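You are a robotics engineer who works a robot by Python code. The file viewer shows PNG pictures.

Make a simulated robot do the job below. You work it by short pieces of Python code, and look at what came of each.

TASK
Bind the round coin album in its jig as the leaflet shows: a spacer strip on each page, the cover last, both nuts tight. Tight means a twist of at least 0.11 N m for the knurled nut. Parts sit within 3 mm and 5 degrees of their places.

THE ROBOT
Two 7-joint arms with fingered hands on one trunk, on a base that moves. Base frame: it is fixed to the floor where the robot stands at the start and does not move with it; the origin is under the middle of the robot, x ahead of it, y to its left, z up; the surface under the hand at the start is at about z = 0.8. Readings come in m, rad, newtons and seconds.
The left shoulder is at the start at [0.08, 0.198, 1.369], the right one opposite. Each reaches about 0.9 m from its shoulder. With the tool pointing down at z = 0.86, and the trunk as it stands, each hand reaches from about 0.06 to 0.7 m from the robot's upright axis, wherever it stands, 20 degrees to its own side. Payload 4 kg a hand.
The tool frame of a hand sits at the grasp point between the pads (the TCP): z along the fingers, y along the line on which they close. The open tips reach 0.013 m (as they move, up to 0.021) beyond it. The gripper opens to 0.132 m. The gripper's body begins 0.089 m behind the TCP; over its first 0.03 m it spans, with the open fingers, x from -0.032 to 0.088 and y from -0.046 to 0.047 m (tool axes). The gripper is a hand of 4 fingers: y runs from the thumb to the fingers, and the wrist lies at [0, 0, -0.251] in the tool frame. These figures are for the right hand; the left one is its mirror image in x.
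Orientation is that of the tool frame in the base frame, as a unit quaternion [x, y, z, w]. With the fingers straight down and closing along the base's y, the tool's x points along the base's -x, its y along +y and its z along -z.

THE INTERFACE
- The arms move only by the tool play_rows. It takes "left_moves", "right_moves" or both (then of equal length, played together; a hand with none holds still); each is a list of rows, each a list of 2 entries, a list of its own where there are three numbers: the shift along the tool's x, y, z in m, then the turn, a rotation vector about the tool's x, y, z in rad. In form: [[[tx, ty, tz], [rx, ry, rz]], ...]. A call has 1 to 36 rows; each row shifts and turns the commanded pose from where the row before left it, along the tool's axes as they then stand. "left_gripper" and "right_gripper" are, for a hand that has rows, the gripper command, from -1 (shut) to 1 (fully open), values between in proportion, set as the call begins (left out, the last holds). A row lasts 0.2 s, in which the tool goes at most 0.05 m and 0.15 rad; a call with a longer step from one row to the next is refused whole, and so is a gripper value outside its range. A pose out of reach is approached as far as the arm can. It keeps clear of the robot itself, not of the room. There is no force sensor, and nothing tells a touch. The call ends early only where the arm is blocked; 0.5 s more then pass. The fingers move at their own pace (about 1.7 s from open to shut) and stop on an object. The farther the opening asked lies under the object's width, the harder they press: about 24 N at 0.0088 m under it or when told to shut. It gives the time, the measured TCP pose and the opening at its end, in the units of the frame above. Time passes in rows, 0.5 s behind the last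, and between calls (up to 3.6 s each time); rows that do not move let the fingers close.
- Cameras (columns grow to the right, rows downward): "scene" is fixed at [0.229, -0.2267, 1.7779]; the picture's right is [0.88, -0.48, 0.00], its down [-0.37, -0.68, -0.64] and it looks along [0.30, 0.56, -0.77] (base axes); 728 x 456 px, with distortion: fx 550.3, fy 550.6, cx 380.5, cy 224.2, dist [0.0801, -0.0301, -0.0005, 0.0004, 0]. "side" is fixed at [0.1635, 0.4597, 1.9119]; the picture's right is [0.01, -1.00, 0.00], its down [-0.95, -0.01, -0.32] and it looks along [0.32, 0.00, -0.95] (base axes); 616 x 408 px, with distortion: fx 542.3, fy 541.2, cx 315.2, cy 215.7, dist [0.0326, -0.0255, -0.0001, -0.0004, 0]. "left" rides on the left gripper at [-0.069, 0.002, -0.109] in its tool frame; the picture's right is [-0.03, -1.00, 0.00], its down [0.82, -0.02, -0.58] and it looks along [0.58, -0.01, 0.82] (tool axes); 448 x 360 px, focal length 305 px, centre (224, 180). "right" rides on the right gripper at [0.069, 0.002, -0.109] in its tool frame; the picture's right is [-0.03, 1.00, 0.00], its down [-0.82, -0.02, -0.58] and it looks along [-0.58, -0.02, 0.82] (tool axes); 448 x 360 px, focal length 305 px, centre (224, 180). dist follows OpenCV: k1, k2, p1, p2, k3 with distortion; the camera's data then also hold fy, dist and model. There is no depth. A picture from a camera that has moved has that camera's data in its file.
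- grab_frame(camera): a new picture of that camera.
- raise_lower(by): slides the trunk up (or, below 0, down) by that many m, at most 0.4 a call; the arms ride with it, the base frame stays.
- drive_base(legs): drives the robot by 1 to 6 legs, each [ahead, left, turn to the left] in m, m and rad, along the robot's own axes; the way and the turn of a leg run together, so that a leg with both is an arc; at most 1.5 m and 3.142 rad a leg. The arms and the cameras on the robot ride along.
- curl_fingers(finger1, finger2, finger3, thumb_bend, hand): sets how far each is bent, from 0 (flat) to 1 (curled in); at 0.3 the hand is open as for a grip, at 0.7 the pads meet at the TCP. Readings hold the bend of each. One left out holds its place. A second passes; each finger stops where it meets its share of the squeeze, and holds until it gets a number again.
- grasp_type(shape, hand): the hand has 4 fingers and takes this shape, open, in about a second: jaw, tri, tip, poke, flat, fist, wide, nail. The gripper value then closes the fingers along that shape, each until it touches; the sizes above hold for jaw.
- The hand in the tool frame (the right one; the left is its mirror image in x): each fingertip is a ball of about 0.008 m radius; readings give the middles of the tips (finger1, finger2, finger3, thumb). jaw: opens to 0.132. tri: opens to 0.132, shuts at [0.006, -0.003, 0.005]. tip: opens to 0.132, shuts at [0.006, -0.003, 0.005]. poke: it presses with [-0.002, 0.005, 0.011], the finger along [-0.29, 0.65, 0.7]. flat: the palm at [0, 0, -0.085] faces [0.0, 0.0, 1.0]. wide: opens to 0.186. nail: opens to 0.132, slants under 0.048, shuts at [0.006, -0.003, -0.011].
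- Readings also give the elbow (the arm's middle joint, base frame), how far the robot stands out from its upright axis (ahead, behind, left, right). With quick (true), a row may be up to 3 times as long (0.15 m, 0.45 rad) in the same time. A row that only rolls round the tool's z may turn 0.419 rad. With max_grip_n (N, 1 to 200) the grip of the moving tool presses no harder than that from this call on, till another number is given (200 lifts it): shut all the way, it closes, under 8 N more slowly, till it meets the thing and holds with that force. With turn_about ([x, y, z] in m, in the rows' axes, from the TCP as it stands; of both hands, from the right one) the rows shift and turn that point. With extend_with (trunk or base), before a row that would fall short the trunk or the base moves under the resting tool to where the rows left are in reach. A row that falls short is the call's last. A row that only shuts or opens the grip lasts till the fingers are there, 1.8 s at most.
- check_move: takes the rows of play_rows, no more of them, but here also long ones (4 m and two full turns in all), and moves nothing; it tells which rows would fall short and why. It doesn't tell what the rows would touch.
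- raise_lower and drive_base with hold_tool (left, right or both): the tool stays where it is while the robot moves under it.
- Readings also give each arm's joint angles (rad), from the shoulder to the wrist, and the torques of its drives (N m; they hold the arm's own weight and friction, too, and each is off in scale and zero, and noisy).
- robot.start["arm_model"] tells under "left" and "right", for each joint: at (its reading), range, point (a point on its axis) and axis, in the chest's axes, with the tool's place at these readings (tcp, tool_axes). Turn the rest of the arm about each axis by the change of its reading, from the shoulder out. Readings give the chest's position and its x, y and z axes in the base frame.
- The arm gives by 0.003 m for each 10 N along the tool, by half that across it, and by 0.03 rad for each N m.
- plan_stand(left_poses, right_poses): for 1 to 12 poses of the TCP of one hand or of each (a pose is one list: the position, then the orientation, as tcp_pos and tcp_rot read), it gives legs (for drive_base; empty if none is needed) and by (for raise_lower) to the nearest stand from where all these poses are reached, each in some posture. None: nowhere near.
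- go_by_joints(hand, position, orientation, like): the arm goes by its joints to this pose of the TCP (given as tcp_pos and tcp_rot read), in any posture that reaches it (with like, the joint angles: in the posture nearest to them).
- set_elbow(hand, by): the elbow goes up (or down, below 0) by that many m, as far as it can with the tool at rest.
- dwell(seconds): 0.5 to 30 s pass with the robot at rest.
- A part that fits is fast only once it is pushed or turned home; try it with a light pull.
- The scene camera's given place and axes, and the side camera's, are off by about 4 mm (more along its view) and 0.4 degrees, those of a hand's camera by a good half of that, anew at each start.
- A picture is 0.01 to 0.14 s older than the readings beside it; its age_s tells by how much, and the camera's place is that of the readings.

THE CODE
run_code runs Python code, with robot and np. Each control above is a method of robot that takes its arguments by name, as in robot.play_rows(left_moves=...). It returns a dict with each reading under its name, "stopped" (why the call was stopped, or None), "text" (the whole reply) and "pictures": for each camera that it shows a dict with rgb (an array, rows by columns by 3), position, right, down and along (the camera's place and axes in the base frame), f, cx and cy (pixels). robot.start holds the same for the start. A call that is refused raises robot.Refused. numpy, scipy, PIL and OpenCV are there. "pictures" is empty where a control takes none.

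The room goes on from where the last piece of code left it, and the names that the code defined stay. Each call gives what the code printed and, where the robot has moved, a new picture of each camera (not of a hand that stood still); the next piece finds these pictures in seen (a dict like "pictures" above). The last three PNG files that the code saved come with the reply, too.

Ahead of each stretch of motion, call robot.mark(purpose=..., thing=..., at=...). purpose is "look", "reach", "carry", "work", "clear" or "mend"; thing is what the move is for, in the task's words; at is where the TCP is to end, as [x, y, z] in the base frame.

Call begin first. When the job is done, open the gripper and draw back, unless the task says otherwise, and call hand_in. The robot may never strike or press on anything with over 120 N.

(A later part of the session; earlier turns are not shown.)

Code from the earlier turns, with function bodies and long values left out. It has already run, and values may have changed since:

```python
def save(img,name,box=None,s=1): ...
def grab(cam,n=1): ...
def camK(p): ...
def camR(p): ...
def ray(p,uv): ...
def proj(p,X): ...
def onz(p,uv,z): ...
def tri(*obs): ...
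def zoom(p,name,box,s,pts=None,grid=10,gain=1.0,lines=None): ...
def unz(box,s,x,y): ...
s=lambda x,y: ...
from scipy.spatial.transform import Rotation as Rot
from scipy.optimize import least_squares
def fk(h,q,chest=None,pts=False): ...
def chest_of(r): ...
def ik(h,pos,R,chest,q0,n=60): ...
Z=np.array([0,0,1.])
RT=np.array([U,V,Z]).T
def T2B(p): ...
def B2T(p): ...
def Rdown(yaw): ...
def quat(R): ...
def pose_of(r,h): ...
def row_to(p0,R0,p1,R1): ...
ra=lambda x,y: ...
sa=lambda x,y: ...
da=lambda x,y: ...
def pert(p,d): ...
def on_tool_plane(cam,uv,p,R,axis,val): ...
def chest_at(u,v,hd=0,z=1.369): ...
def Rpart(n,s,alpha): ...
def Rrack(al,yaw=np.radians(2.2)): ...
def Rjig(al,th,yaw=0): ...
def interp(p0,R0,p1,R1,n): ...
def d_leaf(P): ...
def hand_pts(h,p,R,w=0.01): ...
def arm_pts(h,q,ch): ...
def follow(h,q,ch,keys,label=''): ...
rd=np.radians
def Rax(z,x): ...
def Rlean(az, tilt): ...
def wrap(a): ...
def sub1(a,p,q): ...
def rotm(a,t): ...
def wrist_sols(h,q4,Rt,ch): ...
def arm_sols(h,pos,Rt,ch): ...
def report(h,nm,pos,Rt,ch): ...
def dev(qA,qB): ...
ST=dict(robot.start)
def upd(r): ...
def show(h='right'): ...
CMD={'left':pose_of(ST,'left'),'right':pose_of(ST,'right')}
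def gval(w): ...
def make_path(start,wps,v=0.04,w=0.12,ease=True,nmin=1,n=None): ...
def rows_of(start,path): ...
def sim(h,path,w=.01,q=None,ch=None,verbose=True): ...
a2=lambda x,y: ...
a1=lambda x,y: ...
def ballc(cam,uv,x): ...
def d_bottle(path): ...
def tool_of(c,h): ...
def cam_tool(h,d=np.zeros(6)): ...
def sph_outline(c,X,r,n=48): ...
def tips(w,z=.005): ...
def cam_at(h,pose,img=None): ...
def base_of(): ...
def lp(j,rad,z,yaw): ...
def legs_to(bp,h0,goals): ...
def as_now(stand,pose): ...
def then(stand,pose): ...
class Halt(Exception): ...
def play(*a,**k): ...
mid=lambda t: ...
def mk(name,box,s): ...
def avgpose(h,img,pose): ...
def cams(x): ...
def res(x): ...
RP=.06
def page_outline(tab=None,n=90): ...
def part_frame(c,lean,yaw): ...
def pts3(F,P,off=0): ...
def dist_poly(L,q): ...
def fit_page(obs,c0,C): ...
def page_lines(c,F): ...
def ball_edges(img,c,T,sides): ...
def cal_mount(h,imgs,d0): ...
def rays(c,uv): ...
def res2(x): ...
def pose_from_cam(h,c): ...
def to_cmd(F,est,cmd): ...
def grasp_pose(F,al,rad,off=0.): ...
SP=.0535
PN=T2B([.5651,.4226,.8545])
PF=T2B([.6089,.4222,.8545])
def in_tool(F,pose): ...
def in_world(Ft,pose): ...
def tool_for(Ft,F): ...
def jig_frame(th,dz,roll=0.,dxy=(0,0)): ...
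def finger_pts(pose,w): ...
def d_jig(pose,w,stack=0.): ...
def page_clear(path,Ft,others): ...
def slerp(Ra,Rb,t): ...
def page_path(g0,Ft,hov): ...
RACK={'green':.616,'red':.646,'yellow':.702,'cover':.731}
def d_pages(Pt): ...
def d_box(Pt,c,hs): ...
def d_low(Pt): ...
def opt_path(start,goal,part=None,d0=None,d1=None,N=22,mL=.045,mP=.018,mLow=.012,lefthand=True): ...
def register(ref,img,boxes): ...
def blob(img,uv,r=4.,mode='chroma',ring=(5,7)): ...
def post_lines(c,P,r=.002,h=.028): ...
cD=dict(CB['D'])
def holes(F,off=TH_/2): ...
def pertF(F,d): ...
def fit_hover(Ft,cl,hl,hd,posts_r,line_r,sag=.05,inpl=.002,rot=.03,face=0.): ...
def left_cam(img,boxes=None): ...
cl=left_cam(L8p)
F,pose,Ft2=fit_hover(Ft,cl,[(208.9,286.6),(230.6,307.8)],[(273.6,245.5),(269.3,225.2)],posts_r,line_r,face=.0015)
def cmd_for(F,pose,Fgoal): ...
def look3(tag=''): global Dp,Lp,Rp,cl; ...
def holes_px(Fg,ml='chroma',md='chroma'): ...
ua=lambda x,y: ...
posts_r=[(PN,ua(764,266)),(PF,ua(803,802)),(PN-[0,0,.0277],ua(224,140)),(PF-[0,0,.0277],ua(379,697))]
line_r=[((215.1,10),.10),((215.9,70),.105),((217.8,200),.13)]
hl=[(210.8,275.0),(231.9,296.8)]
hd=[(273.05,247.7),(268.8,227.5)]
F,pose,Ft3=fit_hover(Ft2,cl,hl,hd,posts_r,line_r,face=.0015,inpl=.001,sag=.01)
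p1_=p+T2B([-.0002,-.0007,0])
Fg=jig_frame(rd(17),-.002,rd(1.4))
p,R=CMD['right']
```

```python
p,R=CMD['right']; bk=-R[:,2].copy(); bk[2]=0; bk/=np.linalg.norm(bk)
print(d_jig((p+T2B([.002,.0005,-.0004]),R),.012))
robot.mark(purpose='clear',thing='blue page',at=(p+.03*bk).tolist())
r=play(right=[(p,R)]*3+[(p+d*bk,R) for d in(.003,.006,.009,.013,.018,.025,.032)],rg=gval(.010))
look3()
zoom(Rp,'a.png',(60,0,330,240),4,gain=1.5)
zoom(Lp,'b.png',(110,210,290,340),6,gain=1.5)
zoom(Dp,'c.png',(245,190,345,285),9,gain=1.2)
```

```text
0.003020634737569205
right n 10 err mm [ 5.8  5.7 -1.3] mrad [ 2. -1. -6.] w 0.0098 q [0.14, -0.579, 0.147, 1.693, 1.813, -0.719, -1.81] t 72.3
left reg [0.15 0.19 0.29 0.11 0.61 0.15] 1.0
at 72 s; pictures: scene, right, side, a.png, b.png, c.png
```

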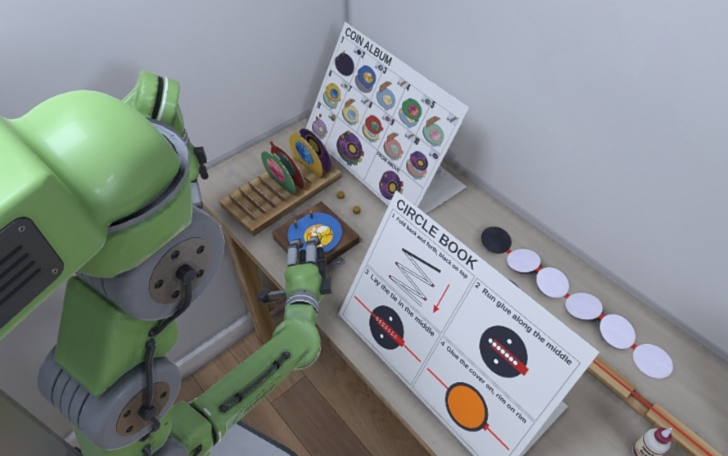

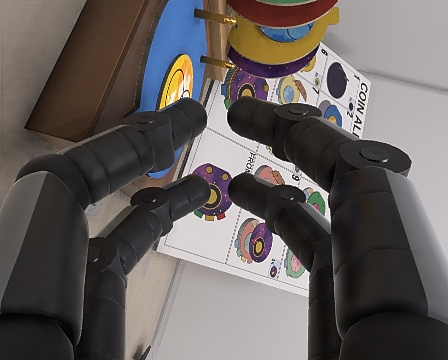

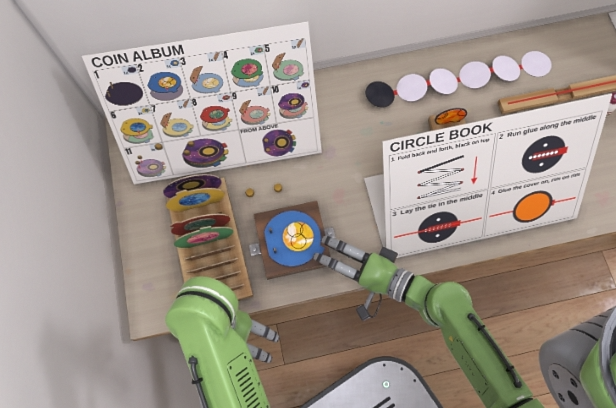

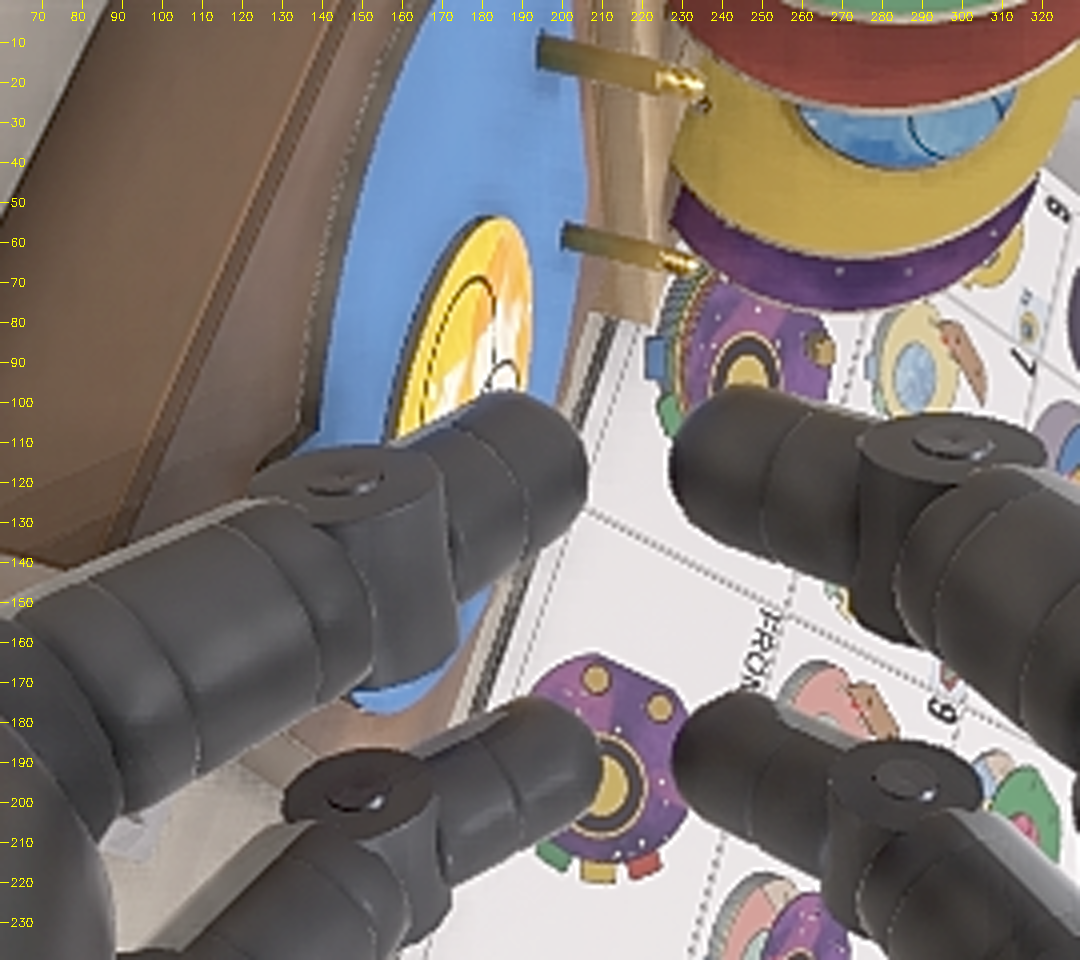

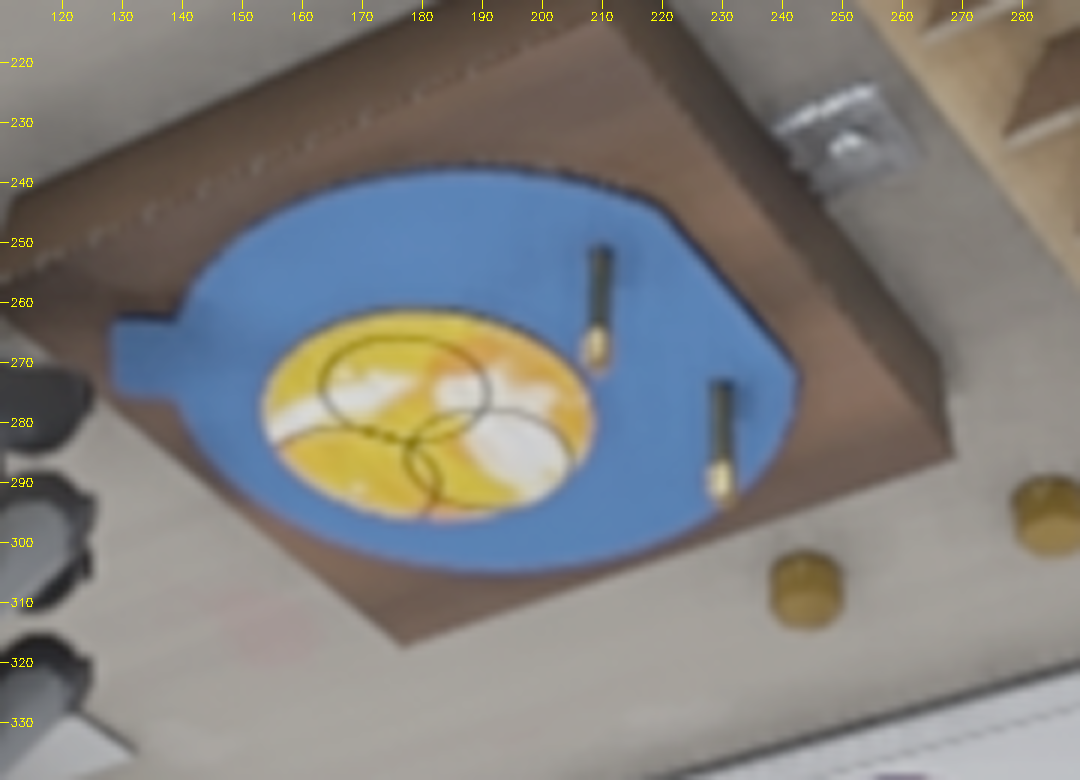

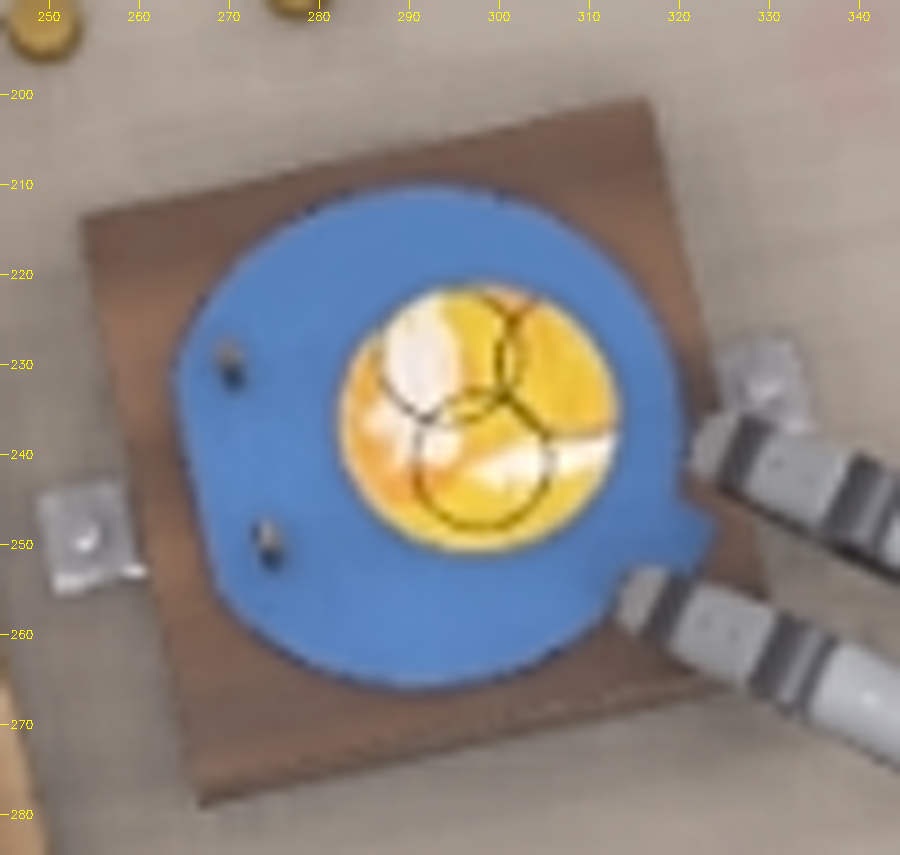

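```python
print(r['text']); c=grab('right'); print(B2T(tool_of(c,'right')[0]),B2T(CMD['right'][0]))
zoom(c,'a.png',(60,0,330,240),4,gain=1.5,pts=proj(cam_at('right',CMD['right']),[PN,PF]))
```

```text
time: 72.3
left_tcp_pos: [0.2659, 0.6093, 0.9484]
left_tcp_rot: [0.988, -0.155, 0.0, -0.002]
left_grip_width: 0.1321
left_shape: jaw
left_bend: [0.3, 0.3, 0.3, 0.3]
left_fingertips: [[-0.0185, 0.0743, 0.0058], [0.0183, 0.0739, 0.0044], [0.0181, -0.0744, 0.0056], [-0.0176, -0.0743, 0.006]]
left_joint angles: [-0.209, -0.778, 1.478, 1.192, 2.211, 2.423, -0.045]
left_joint torques: [0.07, 5.41, 11.71, 6.67, -0.02, -0.05, -0.05]
left_elbow: [-0.0116, 0.4989, 1.1372]
right_tcp_pos: [0.4387, 0.4444, 0.8717]
right_tcp_rot: [0.113, 0.772, 0.59, 0.21]
right_grip_width: 0.0098
right_shape: jaw
right_bend: [0.68, 0.68, 0.68, 0.67]
right_fingertips: [[0.0179, 0.0116, 0.0046], [-0.0177, 0.0116, 0.0053], [-0.0179, -0.0123, 0.0051], [0.0183, -0.012, 0.0043]]
right_joint angles: [0.14, -0.579, 0.147, 1.693, 1.813, -0.719, -1.81]
right_joint torques: [0.03, 0.29, 5.89, 10.05, 0.45, -0.1, 0.1]
right_elbow: [0.0712, 0.1039, 1.0524]
right hand out of reach, approached as far as the arm can: row 10 (row 10: the arm would meet the robot's body; short by 0.007 m and 0.0 rad)
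right joints allow a turn about the tool's z of: [2.269, 0.0]
trunk travel left (down, up): [-0.776, 0.064]
robot x, y, heading: [0.0096, 0.279, 0.588]
stands out: [0.475, 0.275, 0.286, 0.276]
chest position: [0.0118, 0.2818, 1.3628]
chest axes: [[0.8325, 0.554, -0.0007], [-0.554, 0.8325, 0.0], [0.0006, 0.0004, 1.0]]
[0.5309 0.3226 0.8718] [0.5274 0.3194 0.873 ]
at 72 s; pictures: a.png
```

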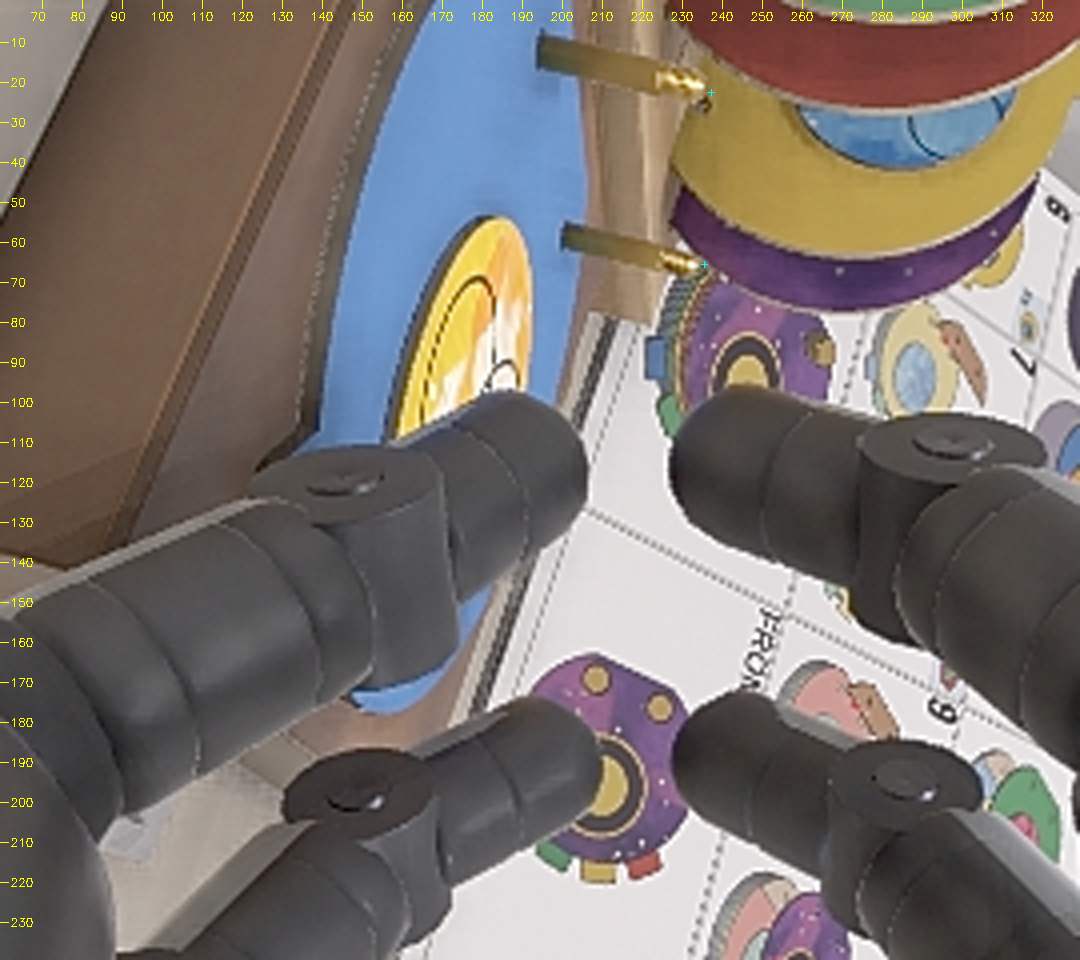

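```python
CMD['right']=(p+.025*bk,R)
del_=RACK.pop('blue',None)
def arms_clear(pr,pl,wr=.01,wl=.132):
    Qr,cl_,er=sim('right',pr,wr); Ql,_,_=sim('left',pl,wl,verbose=False); ch=chest_of(ST); m=[]
    for i in range(len(pr)):
        j=min(i,len(pl)-1)
        a=np.r_[hand_pts('right',*pr[i],wr)[0],arm_pts('right',Qr[i],ch)[0]]; ra_=np.r_[hand_pts('right',*pr[i],wr)[1],arm_pts('right',Qr[i],ch)[1]]
        b=np.r_[hand_pts('left',*pl[j],wl)[0],arm_pts('left',Ql[j],ch)[0]]; rb=np.r_[hand_pts('left',*pl[j],wl)[1],arm_pts('left',Ql[j],ch)[1]]
        m.append((np.linalg.norm(a[:,None]-b[None],axis=2)-ra_[:,None]-rb).min())
    print('arm to arm %.3f'%min(m),'left q',np.round(Ql[-1],2)); return min(m),cl_
def check(pr=None,pl=None):
    a={}; n=max(len(pr or []),len(pl or []))
    if pr: a['right_moves']=rows_of(CMD['right'],pr+[pr[-1]]*(n-len(pr)))
    if pl: a['left_moves']=rows_of(CMD['left'],pl+[pl[-1]]*(n-len(pl)))
    t=robot.check_move(**a)['text'].split('\n')[0]; print(t); return 'every row' in t
_play2=play
def play(*a,**k):
    r=_play2(*a,**k)
    if 'out of reach' in r['text']:
        msg=[l for l in r['text'].split('\n') if 'out of reach' in l][0]
        for h in('left','right'):
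            if h+' hand out of reach' in r['text']: CMD[h]=pose_of(ST,h)
        raise Halt(msg)
    return r
RYAW=rd(2.5)
def sp_top(i): return T2B([.5086+.0281*i,.5503+.00122*i,.8384])
def sp_frame(i,lean=0.):
    _,M=part_frame([0,0,0],lean,RYAW); return sp_top(i)-M[:,2]*TOPB,M
TOPB=.0263
def sp_outline():
    a0=np.arccos(SP/RP);a1=np.arccos(TOPB/RP); t=np.r_[np.linspace(a0,a1,6),-np.linspace(a1,a0,6),a0]; return np.c_[RP*np.sin(t),RP*np.cos(t)]
def sp_grasp(F,depth=.0048):
    c,M=F; a,n,s=M.T; return c+s*(TOPB+depth-.005),np.array([a,n,s]).T
PV2=T2B([.370,.572,.958]); RV2=Rax([0,0,-1],[np.cos(rd(-34)),np.sin(rd(-34)),0])
pl=make_path(CMD['left'],[(PV2,RV2)],n=6)
sg_=sp_grasp(sp_frame(0)); pre=(sg_[0]+[0,0,.028],sg_[1])
keep=CMD['left']; CMD['left']=(PV2,RV2); wp=opt_path(CMD['right'],pre); CMD['left']=keep
pr=make_path(CMD['right'],wp,v=.035,w=.135)
arms_clear(pr+[sg_],pl); ok=check(pr+[sg_],pl); print(np.round(B2T([p_[0] for p_ in pr[::2]]),3))
```

```text
short of wanted clearance [ 0.     -0.0409  0.     -0.0103] min [ 0.041  0.059 -0.005  0.05 ]
right rows 20 ik err 0.0001 leaflet clr 0.048 q end [-0.65  0.47  0.34  0.77  0.62 -1.92 -1.57] qmin [-0.65 -0.62  0.18  0.77  0.62 -2.04 -1.73] qmax [ 0.1   0.47  0.62  1.73  1.68 -0.71 -1.06]
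arm to arm 0.045 left q [-0.03 -0.91  1.56  1.24  2.22  2.42 -0.26]
every row is in reach
[[0.529 0.333 0.873]
 [0.519 0.367 0.875]
 [0.511 0.397 0.875]
 [0.506 0.425 0.874]
 [0.502 0.45  0.873]
 [0.501 0.473 0.872]
 [0.502 0.494 0.871]
 [0.504 0.515 0.869]
 [0.506 0.535 0.868]
 [0.509 0.55  0.867]]
at 72 s; pictures: scene, side
```

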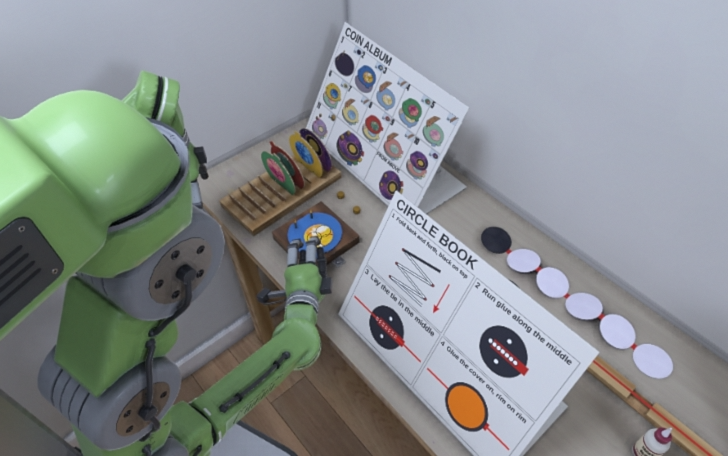

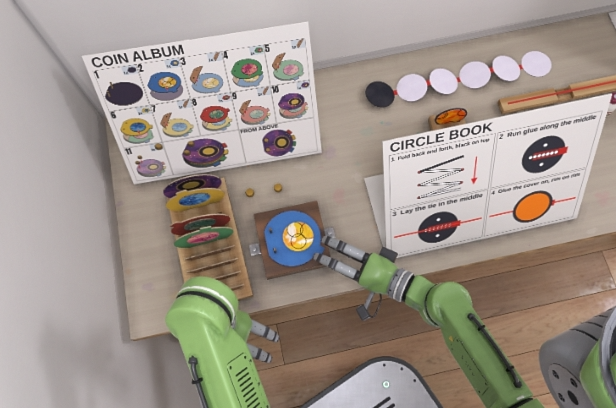

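```python
import inspect
SHR=T2B([.2195,.110,1.37])
def opt_path(start,goal,part=None,N=22,mL=.045,mP=.018,mLow=.018,leftpose=None,wr=.01):
    rv=Rot.from_matrix(start[1].T@goal[1]).as_rotvec(); t=np.linspace(0,1,N+1)
    from math import comb
    B=np.array([comb(4,k)*t**k*(1-t)**(4-k) for k in range(5)]).T
    LP,LR=hand_pts('left',*(leftpose or CMD['left']),.132); HP,HR=hand_pts('right',np.zeros(3),np.eye(3),wr)
    def poses(x):
        P=B@np.array([start[0],*(start[0]+np.outer([.25,.5,.75],goal[0]-start[0])+x[:9].reshape(3,3)),goal[0]])
        W_=B@np.array([np.zeros(3),*(np.outer([.25,.5,.75],rv)+x[9:].reshape(3,3)*4),rv])
        return P,start[1]@Rot.from_rotvec(W_).as_matrix()
    def clear(P,R):
        H=np.einsum('nij,kj->nki',R,HP)+P[:,None]; n,k,_=H.shape; Hf=H.reshape(-1,3); Ht=B2T(Hf); Wr=P-.251*R[:,:,2]
        out=[(d_leaf(Hf).reshape(n,k)-HR).min(1),(d_pages(Ht).reshape(n,k)-HR).min(1),(d_low(Ht).reshape(n,k)-HR).min(1),
             (np.linalg.norm(H[:,:,None]-LP[None,None],axis=3)-HR[None,:,None]-LR).min((1,2)),
             np.linalg.norm((Wr-SHR)[:,:2],axis=1)-.147-.9*np.clip(Wr[:,2]-.935,0,.15)]
        if part is not None:
            Q=np.einsum('nij,kj->nki',R,part)+P[:,None]; Qt=B2T(Q.reshape(-1,3))
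            out[1]=np.minimum(out[1],d_pages(Qt).reshape(n,-1).min(1)); out[2]=np.minimum(out[2],d_low(Qt).reshape(n,-1).min(1))
        return np.array(out)
    c0=clear(*poses(np.zeros(18))); m=np.array([mL,mP,mLow,.04,.025])[:,None]
    need=np.minimum(m,np.minimum(c0[:,:1]+.1*t,c0[:,-1:]+.1*(1-t)))
    def r_(x):
        P,R=poses(x); Wr=P-.251*R[:,:,2]
        return np.r_[np.diff(P,axis=0).ravel()*4,np.diff(Wr,axis=0).ravel()*3,np.diff(R[:,:,0],axis=0).ravel()*.6,np.diff(P,2,axis=0).ravel()*10,(np.maximum(need-clear(P,R),0)*60).ravel()]
    best=None
    for xi in(np.zeros(18),np.r_[np.tile([0,0,.06],3),np.zeros(9)]):
        s=least_squares(r_,xi,x_scale=.02,max_nfev=40)
        if best is None or s.cost<best.cost: best=s
    P,R=poses(best.x); print('short',np.round((need-clear(P,R)).max(1),4),'min',np.round(clear(P,R).min(1),3))
    return list(zip(P[1:],R[1:]))
wp=opt_path(CMD['right'],pre,leftpose=(PV2,RV2)); pr=make_path(CMD['right'],wp,v=.035,w=.135)
m,c_=arms_clear(pr+[sg_],pl); ok=check(pr+[sg_],pl)
robot.mark(purpose='reach',thing='first spacer strip',at=sg_[0].tolist())
if ok and m>.03 and c_>.03:
    r=play(right=pr+[pr[-1]],left=pl); print(r['right_fingertips'])
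    Rp=grab('right',6); Lp=grab('left',12); cr=cam_at('right',CMD['right'])
    zoom(Rp,'a.png',(60,0,400,230),4,gain=1.4,lines=[proj(cr,pts3(sp_frame(i),sp_outline(),o)) for i in range(3) for o in(-.0011,.0011)])
```

```text
short [ 0.     -0.0409  0.0002 -0.0103  0.    ] min [ 0.041  0.059 -0.005  0.05   0.006]
right rows 20 ik err 0.0000 leaflet clr 0.050 q end [-0.65  0.49  0.27  0.83  0.63 -1.95 -1.56] qmin [-0.65 -0.57  0.18  0.83  0.63 -2.07 -1.73] qmax [ 0.12  0.49  0.53  1.7   1.73 -0.77 -1.11]
arm to arm 0.045 left q [-0.03 -0.91  1.56  1.24  2.22  2.42 -0.26]
every row is in reach
right n 20 err mm [1.5 0.9 0.7] mrad [ 1. -2. -4.] w 0.0103 q [-0.649, 0.44, 0.36, 0.867, 0.686, -2.047, -1.501] t 76.8
left n 20 err mm [ 1.7 -2.1  0.7] mrad [ 1.  2. -3.] w 0.1321 q [-0.049, -0.888, 1.494, 1.293, 2.199, 2.44, -0.26] t 76.8
[[0.0181, 0.0127, 0.0043], [-0.0182, 0.0134, 0.0047], [-0.018, -0.0125, 0.0053], [0.0183, -0.013, 0.0053]]
at 77 s; pictures: scene, right, left, side, a.png
```

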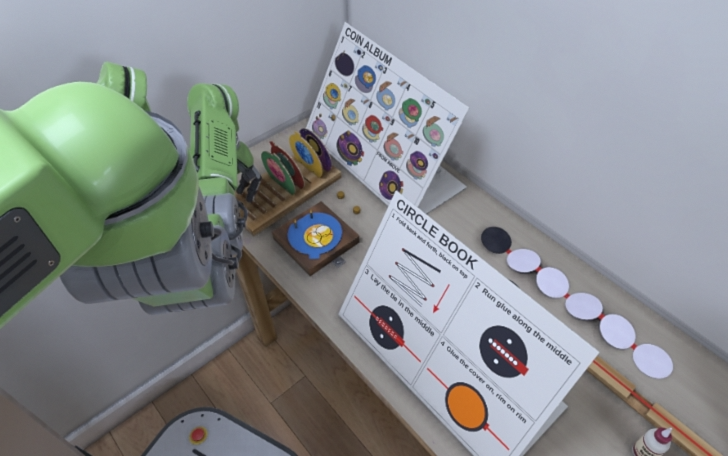

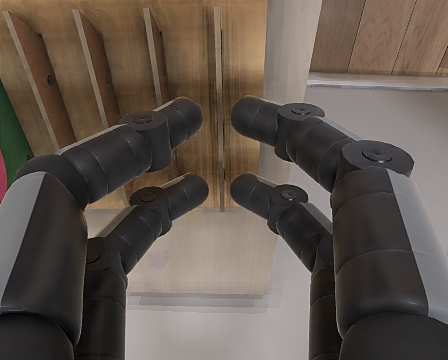

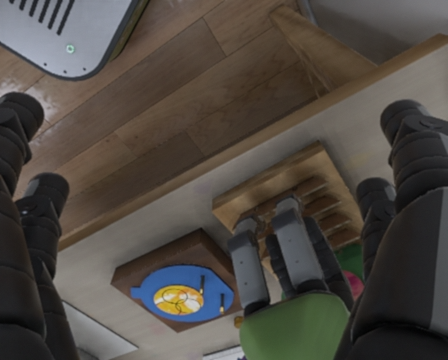

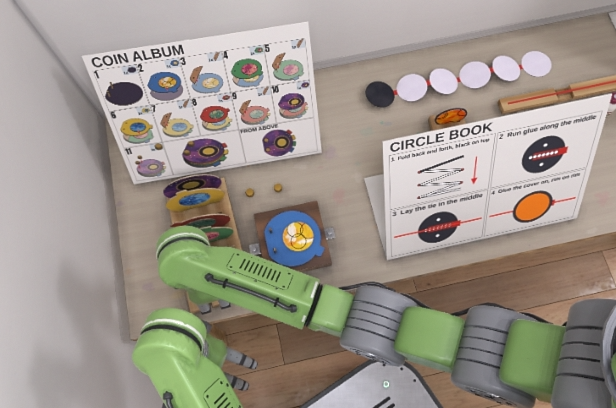

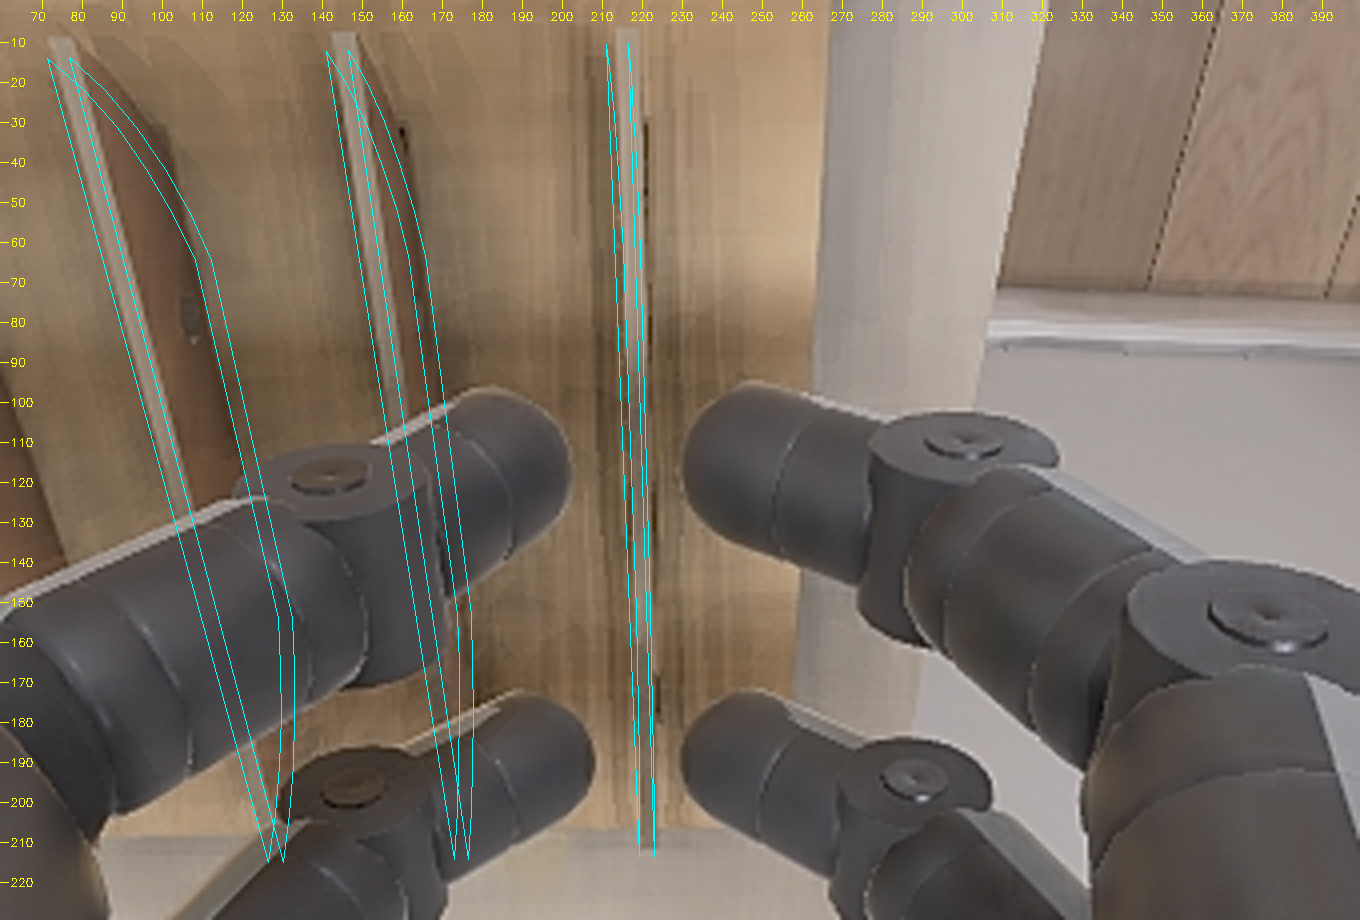

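```python
L9p=Lp
sg1=(sg_[0]+sg_[1]@[.0013,.0007,0],sg_[1])
r=play(right=make_path(CMD['right'],[sg1],v=.009))
Ra=grab('right',2)
r=play(right=[CMD['right']]*3,rg=-1,max_grip_n=12); print(r['right_fingertips'])
Rb=grab('right',2)
zoom(Ra,'a.png',(100,0,340,260),3.5,gain=1.4); zoom(Rb,'b.png',(100,0,340,260),3.5,gain=1.4)
print('coin',B2T(onz(cD,(297.8,236),.831)),np.linalg.norm(onz(cD,(282.3,236),.831)-onz(cD,(313.2,236),.831)))
```

```text
right n 5 err mm [0.2 0.3 1.5] mrad [ 3. -3. -4.] w 0.0104 q [-0.648, 0.464, 0.293, 0.833, 0.627, -1.936, -1.562] t 78.3
right n 3 err mm [ 1.3 -1.3  1.6] mrad [ 1. -2. -4.] w 0.0 q [-0.648, 0.459, 0.297, 0.838, 0.628, -1.939, -1.56] t 80.6
[[0.0181, 0.0067, 0.0043], [-0.0177, 0.0059, 0.005], [-0.0178, -0.0073, 0.005], [0.0184, -0.0064, 0.0036]]
coin [0.5859 0.3688 0.831 ] 0.06432603946722512
at 81 s; pictures: scene, right, side, a.png, b.png
```

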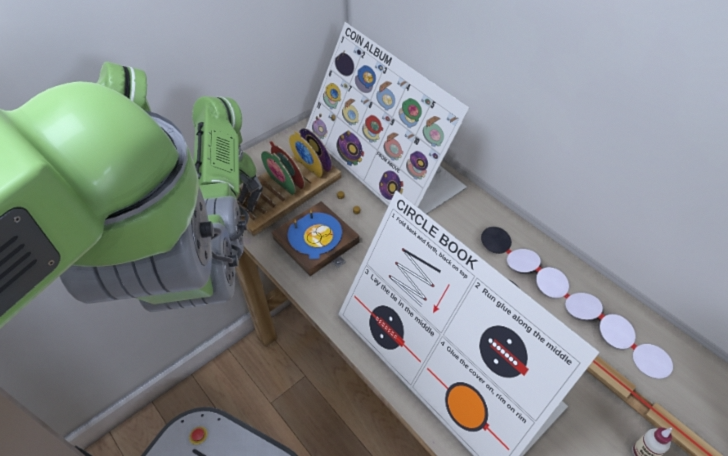

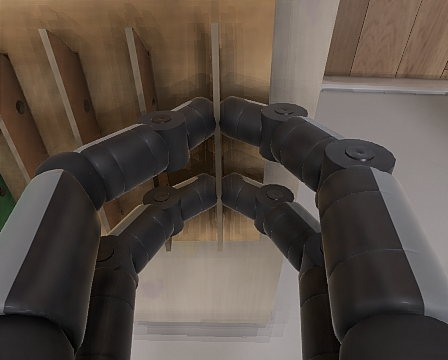

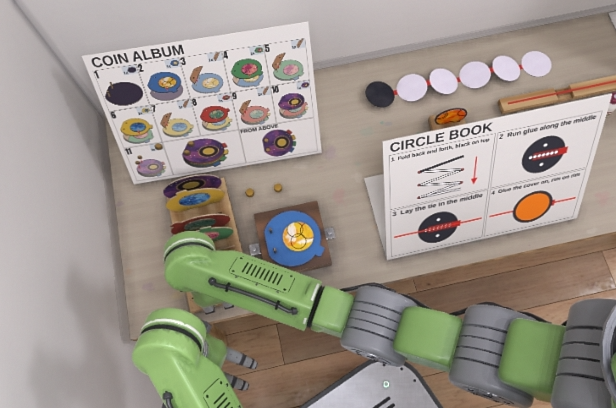

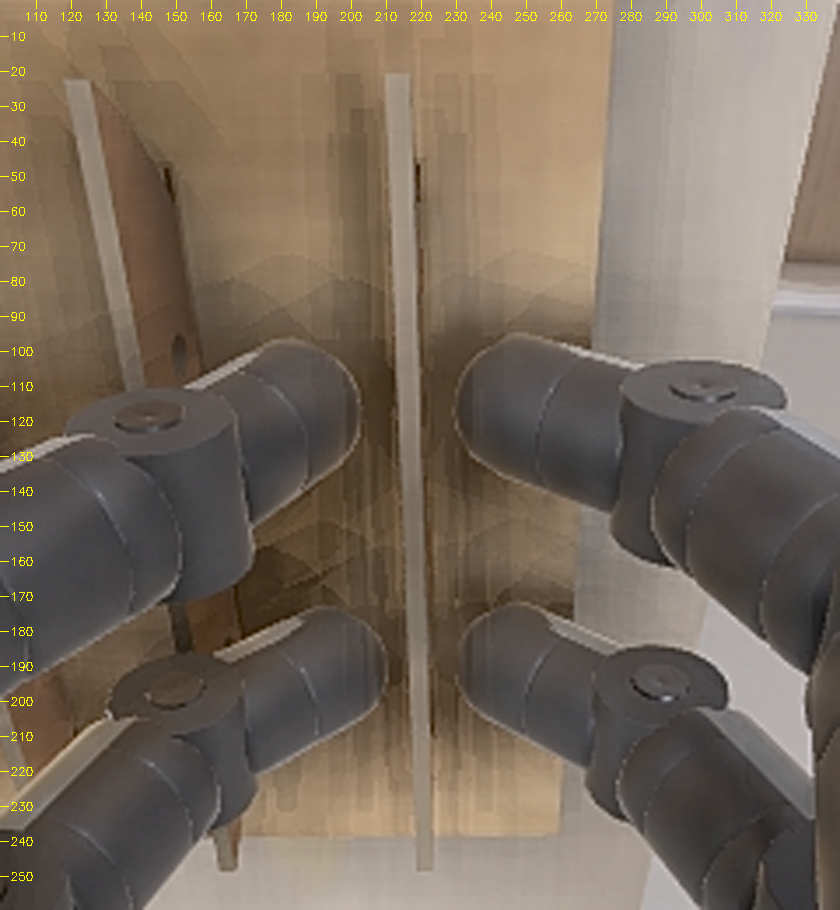

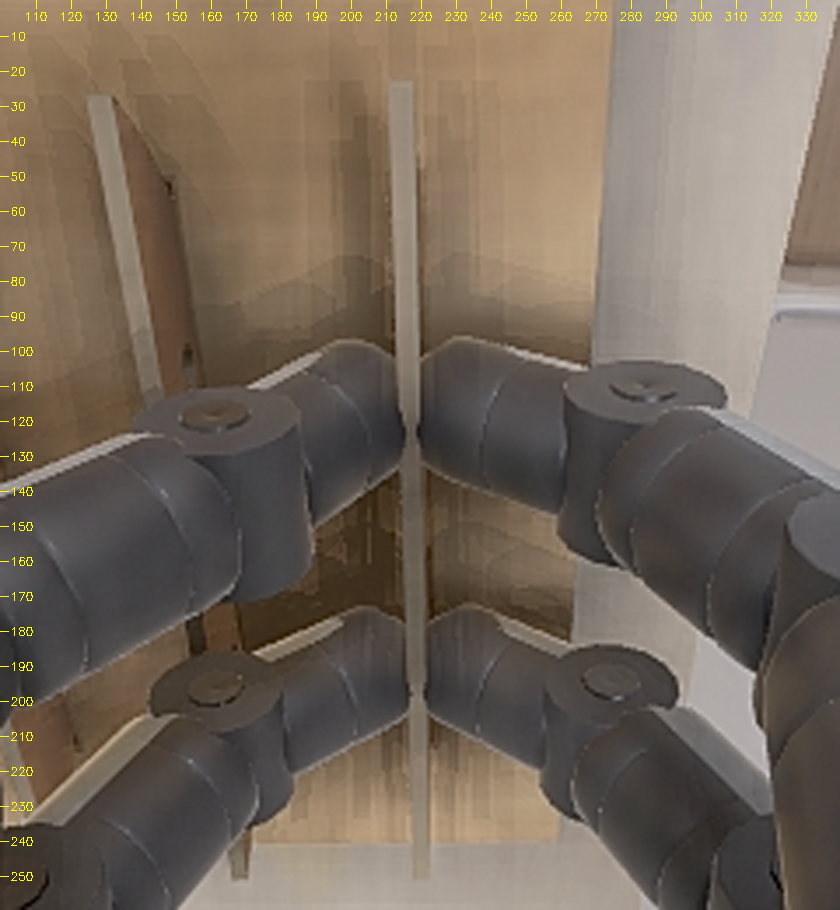

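```python
Fts=(np.array([0,0,-TOPB+.005-.0048]),np.eye(3))   # part frame in the tool: columns a,n,s = x,y,z
COIN=np.array([.586,.369]); LY=rd(-24)
def lay_pose(zc,th=rd(45),gap=.002,yaw=None):
    yaw=LY if yaw is None else yaw
    Rz=rotm(Z,yaw); n=Rz@[0,np.sin(th),np.cos(th)]; s=Rz@[0,np.cos(th),-np.sin(th)]; M=RT@np.array([np.cross(n,s),n,s]).T
    e=T2B([*COIN,zc+gap+.0008])+T2B(Rz@[0,1,0])*.0155
    return tool_for(Fts,(e-M[:,2]*SP,M))
ZC=.8269+.0022+.0019
lay=lay_pose(ZC); print(B2T(lay[0]),d_jig(lay,.009,ZC-.827))
g0=CMD['right']; p1=make_path(g0,[(g0[0]+[0,0,.016],g0[1]),(g0[0]+[0,0,.036]+T2B([.002,-.004,0]),g0[1])],v=.01,ease=False)
spts=pts3(Fts,sp_outline())
above=(lay[0]+[0,0,.012],lay[1])
wp=opt_path(p1[-1],above,spts); pr=p1+make_path(p1[-1],wp,v=.035,w=.135)+make_path(above,[lay],v=.005)
m,c_=arms_clear(pr,[CMD['left']]); ok=check(pr); print(np.round(B2T([p_[0] for p_ in pr[::2]]),3))
```

```text
[0.5844 0.3655 0.8532] -0.0001415846044948068
short [ 0.     -0.0161  0.0001 -0.0122 -0.0256] min [ 0.042  0.034 -0.001  0.052  0.051]
right rows 25 ik err 0.0002 leaflet clr 0.037 q end [ 0.04 -0.37  0.52  1.47  1.   -1.32 -0.61] qmin [-0.65 -0.39  0.31  0.84  0.64 -2.12 -1.55] qmax [ 0.04  0.46  0.65  1.51  1.   -1.32 -0.58]
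arm to arm 0.046 left q [-0.04 -0.89  1.49  1.29  2.21  2.43 -0.26]
every row is in reach
[[0.508 0.549 0.848]
 [0.509 0.547 0.866]
 [0.512 0.539 0.879]
 [0.518 0.516 0.89 ]
 [0.525 0.494 0.894]
 [0.533 0.473 0.895]
 [0.542 0.453 0.895]
 [0.551 0.431 0.894]
 [0.562 0.409 0.891]
 [0.575 0.385 0.881]
 [0.584 0.365 0.865]
 [0.584 0.365 0.859]
 [0.584 0.365 0.853]]
at 81 s; pictures: scene, side
```

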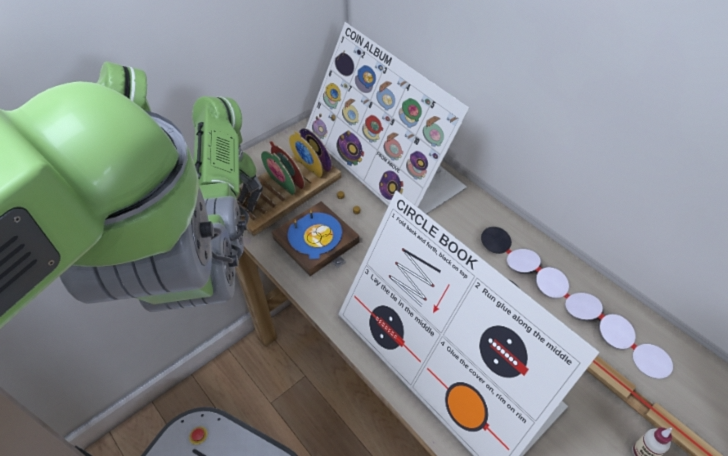

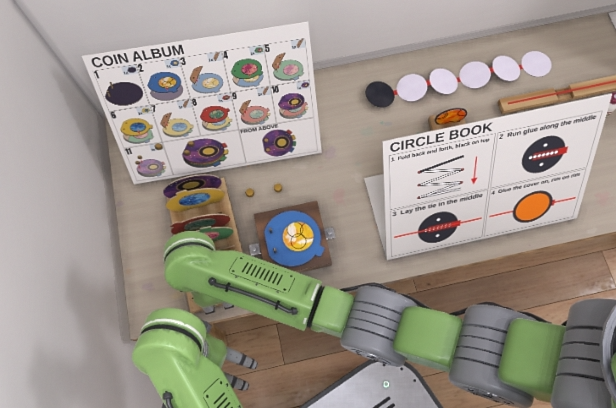

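```python
lay=lay_pose(ZC,rd(47)); above=(lay[0]+[0,0,.012],lay[1])
wp=opt_path(p1[-1],above,spts); pr=p1+make_path(p1[-1],wp,v=.035,w=.135)+make_path(above,[lay],v=.005)
m,c_=arms_clear(pr,[CMD['left']]); ok=check(pr)
robot.mark(purpose='carry',thing='first spacer strip',at=lay[0].tolist())
if ok and m>.03 and c_>.03:
    r=play(right=pr); Rp=grab('right',4); Lp=grab('left',8); cr=cam_at('right',CMD['right'])
    t=np.linspace(0,2*np.pi,40); coin=lambda z:T2B([0,0,0])+np.array([T2B([COIN[0]+.032*np.cos(a),COIN[1]+.032*np.sin(a),z]) for a in t])
    zoom(Rp,'a.png',(100,0,340,260),4,gain=1.4,lines=[proj(cr,coin(ZC))],pts=proj(cr,[PN,PF])); zoom(Lp,'b.png',(100,240,260,360),7,gain=1.5)
```

```text
short [-0.0004 -0.0193  0.0001 -0.0122 -0.027 ] min [0.045 0.037 0.    0.052 0.052]
right rows 25 ik err 0.0002 leaflet clr 0.040 q end [ 0.02 -0.38  0.55  1.46  0.97 -1.35 -0.56] qmin [-0.65 -0.39  0.31  0.84  0.64 -2.13 -1.55] qmax [ 0.02  0.46  0.67  1.49  0.97 -1.35 -0.53]
arm to arm 0.046 left q [-0.04 -0.89  1.49  1.29  2.21  2.43 -0.26]
every row is in reach
right n 25 err mm [ 0.9 -0.2  1.2] mrad [-2.  2.  3.] w 0.0 q [0.023, -0.396, 0.592, 1.449, 0.972, -1.367, -0.553] t 86.5
at 87 s; pictures: scene, right, side, a.png, b.png
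```

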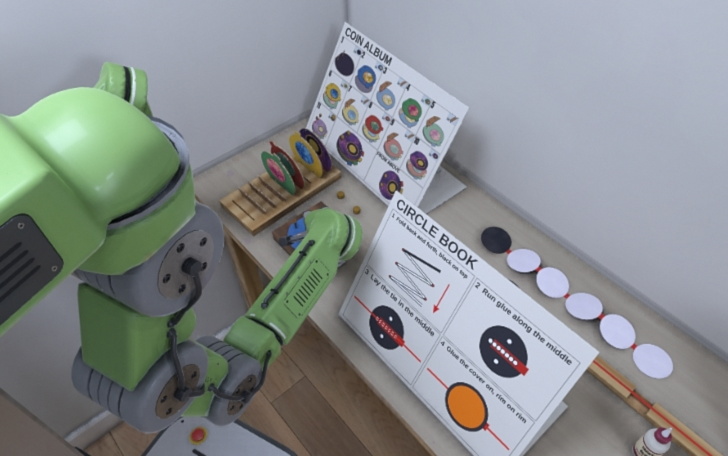

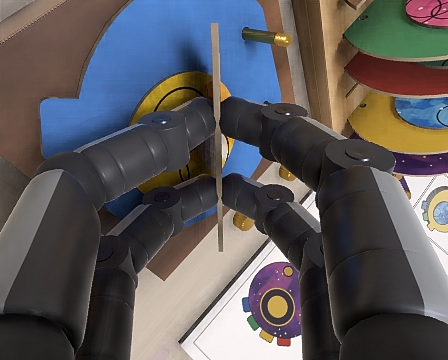

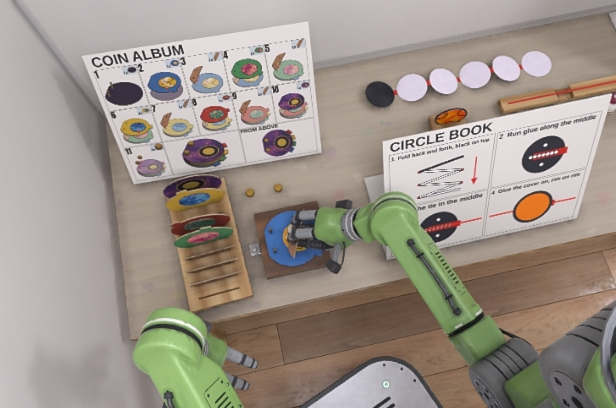

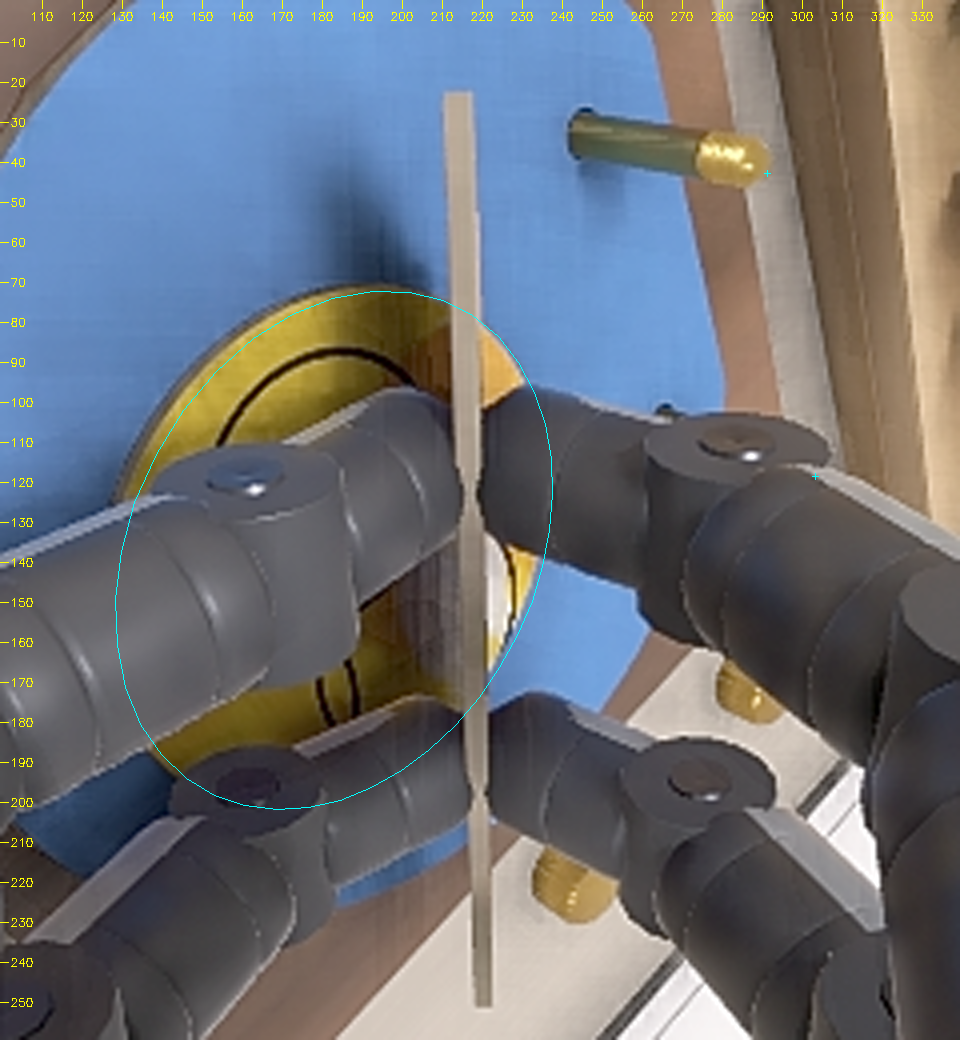

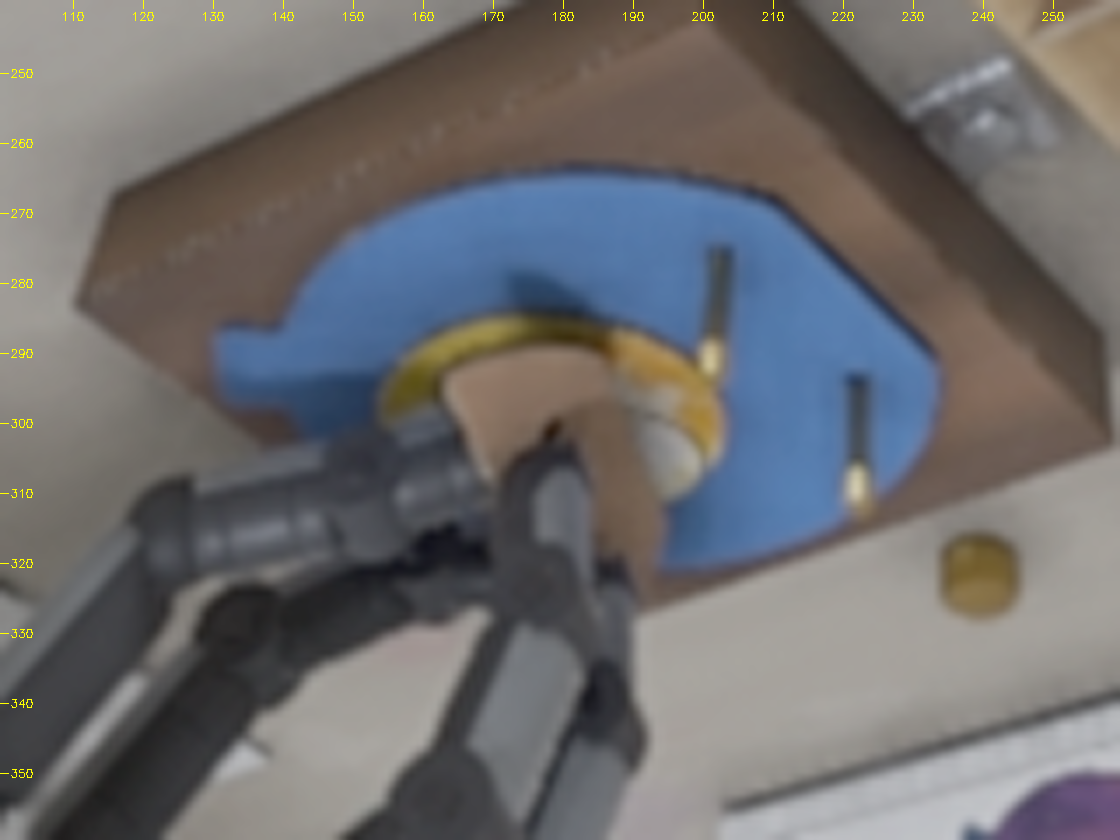

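```python
def Rvert(yaw): return Rpart([np.cos(rd(90)+yaw),np.sin(rd(90)+yaw),0],[0,0,-1],0)   # y toward the spine side, camera on the near side
def lay_release():
    p,R=CMD['right']; zt=R[:,2]
    Rv=Rvert(LY); top=(T2B([*COIN,ZC+.052]),Rv)
    a=[(p,R)]*2+[(p-[0,0,.001],R)]+[(p-[0,0,.001]-d*zt,R) for d in(.003,.006,.009,.013,.018)]
    b=make_path(a[-1],[(p-.026*zt+[0,0,.004],slerp(R,Rv,.35)),top],v=.015,w=.13)
    return a+b,top
pr,top=lay_release(); print(B2T(top[1].T)); m,c_=arms_clear(pr,[CMD['left']]); ok=check(pr)
robot.mark(purpose='clear',thing='first spacer strip',at=top[0].tolist())
r=play(right=pr,rg=gval(.009))
robot.mark(purpose='reach',thing='first spacer strip',at=T2B([*COIN,ZC+.01]).tolist())
r=upd(robot.grasp_type(shape='nail',hand='right')); print(r['right_fingertips'])
Rp=grab('right',6); Lp=grab('left',8); cr=cam_at('right',CMD['right'])
zoom(Rp,'a.png',(60,0,400,230),4,gain=1.2,pts=proj(cr,[PN,PF]),lines=[proj(cr,coin(ZC))]); zoom(Lp,'b.png',(100,240,260,360),7,gain=1.5)
```

```text
[[-0.9135  0.4067  0.    ]
 [ 0.4067  0.9135  0.    ]
 [ 0.      0.     -1.    ]]
right rows 15 ik err 0.0001 leaflet clr 0.040 q end [-0.27 -0.02  0.83  0.97  0.79 -2.22  0.26] qmin [-0.27 -0.43  0.59  0.97  0.79 -2.22 -0.55] qmax [ 0.05 -0.02  0.84  1.49  0.99 -1.35  0.26]
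arm to arm 0.169 left q [-0.03 -0.88  1.51  1.28  2.2   2.45 -0.28]
every row is in reach
right n 15 err mm [ 1.7 -1.5 -0.6] mrad [ 0. -0. -2.] w 0.0096 q [-0.271, -0.04, 0.848, 0.97, 0.791, -2.224, 0.255] t 90.6
[[0.0177, 0.072, 0.0059], [-0.0181, 0.0727, 0.0057], [-0.0179, -0.0717, 0.0055], [0.0179, -0.0735, 0.0061]]
at 92 s; pictures: scene, right, side, a.png, b.png
```

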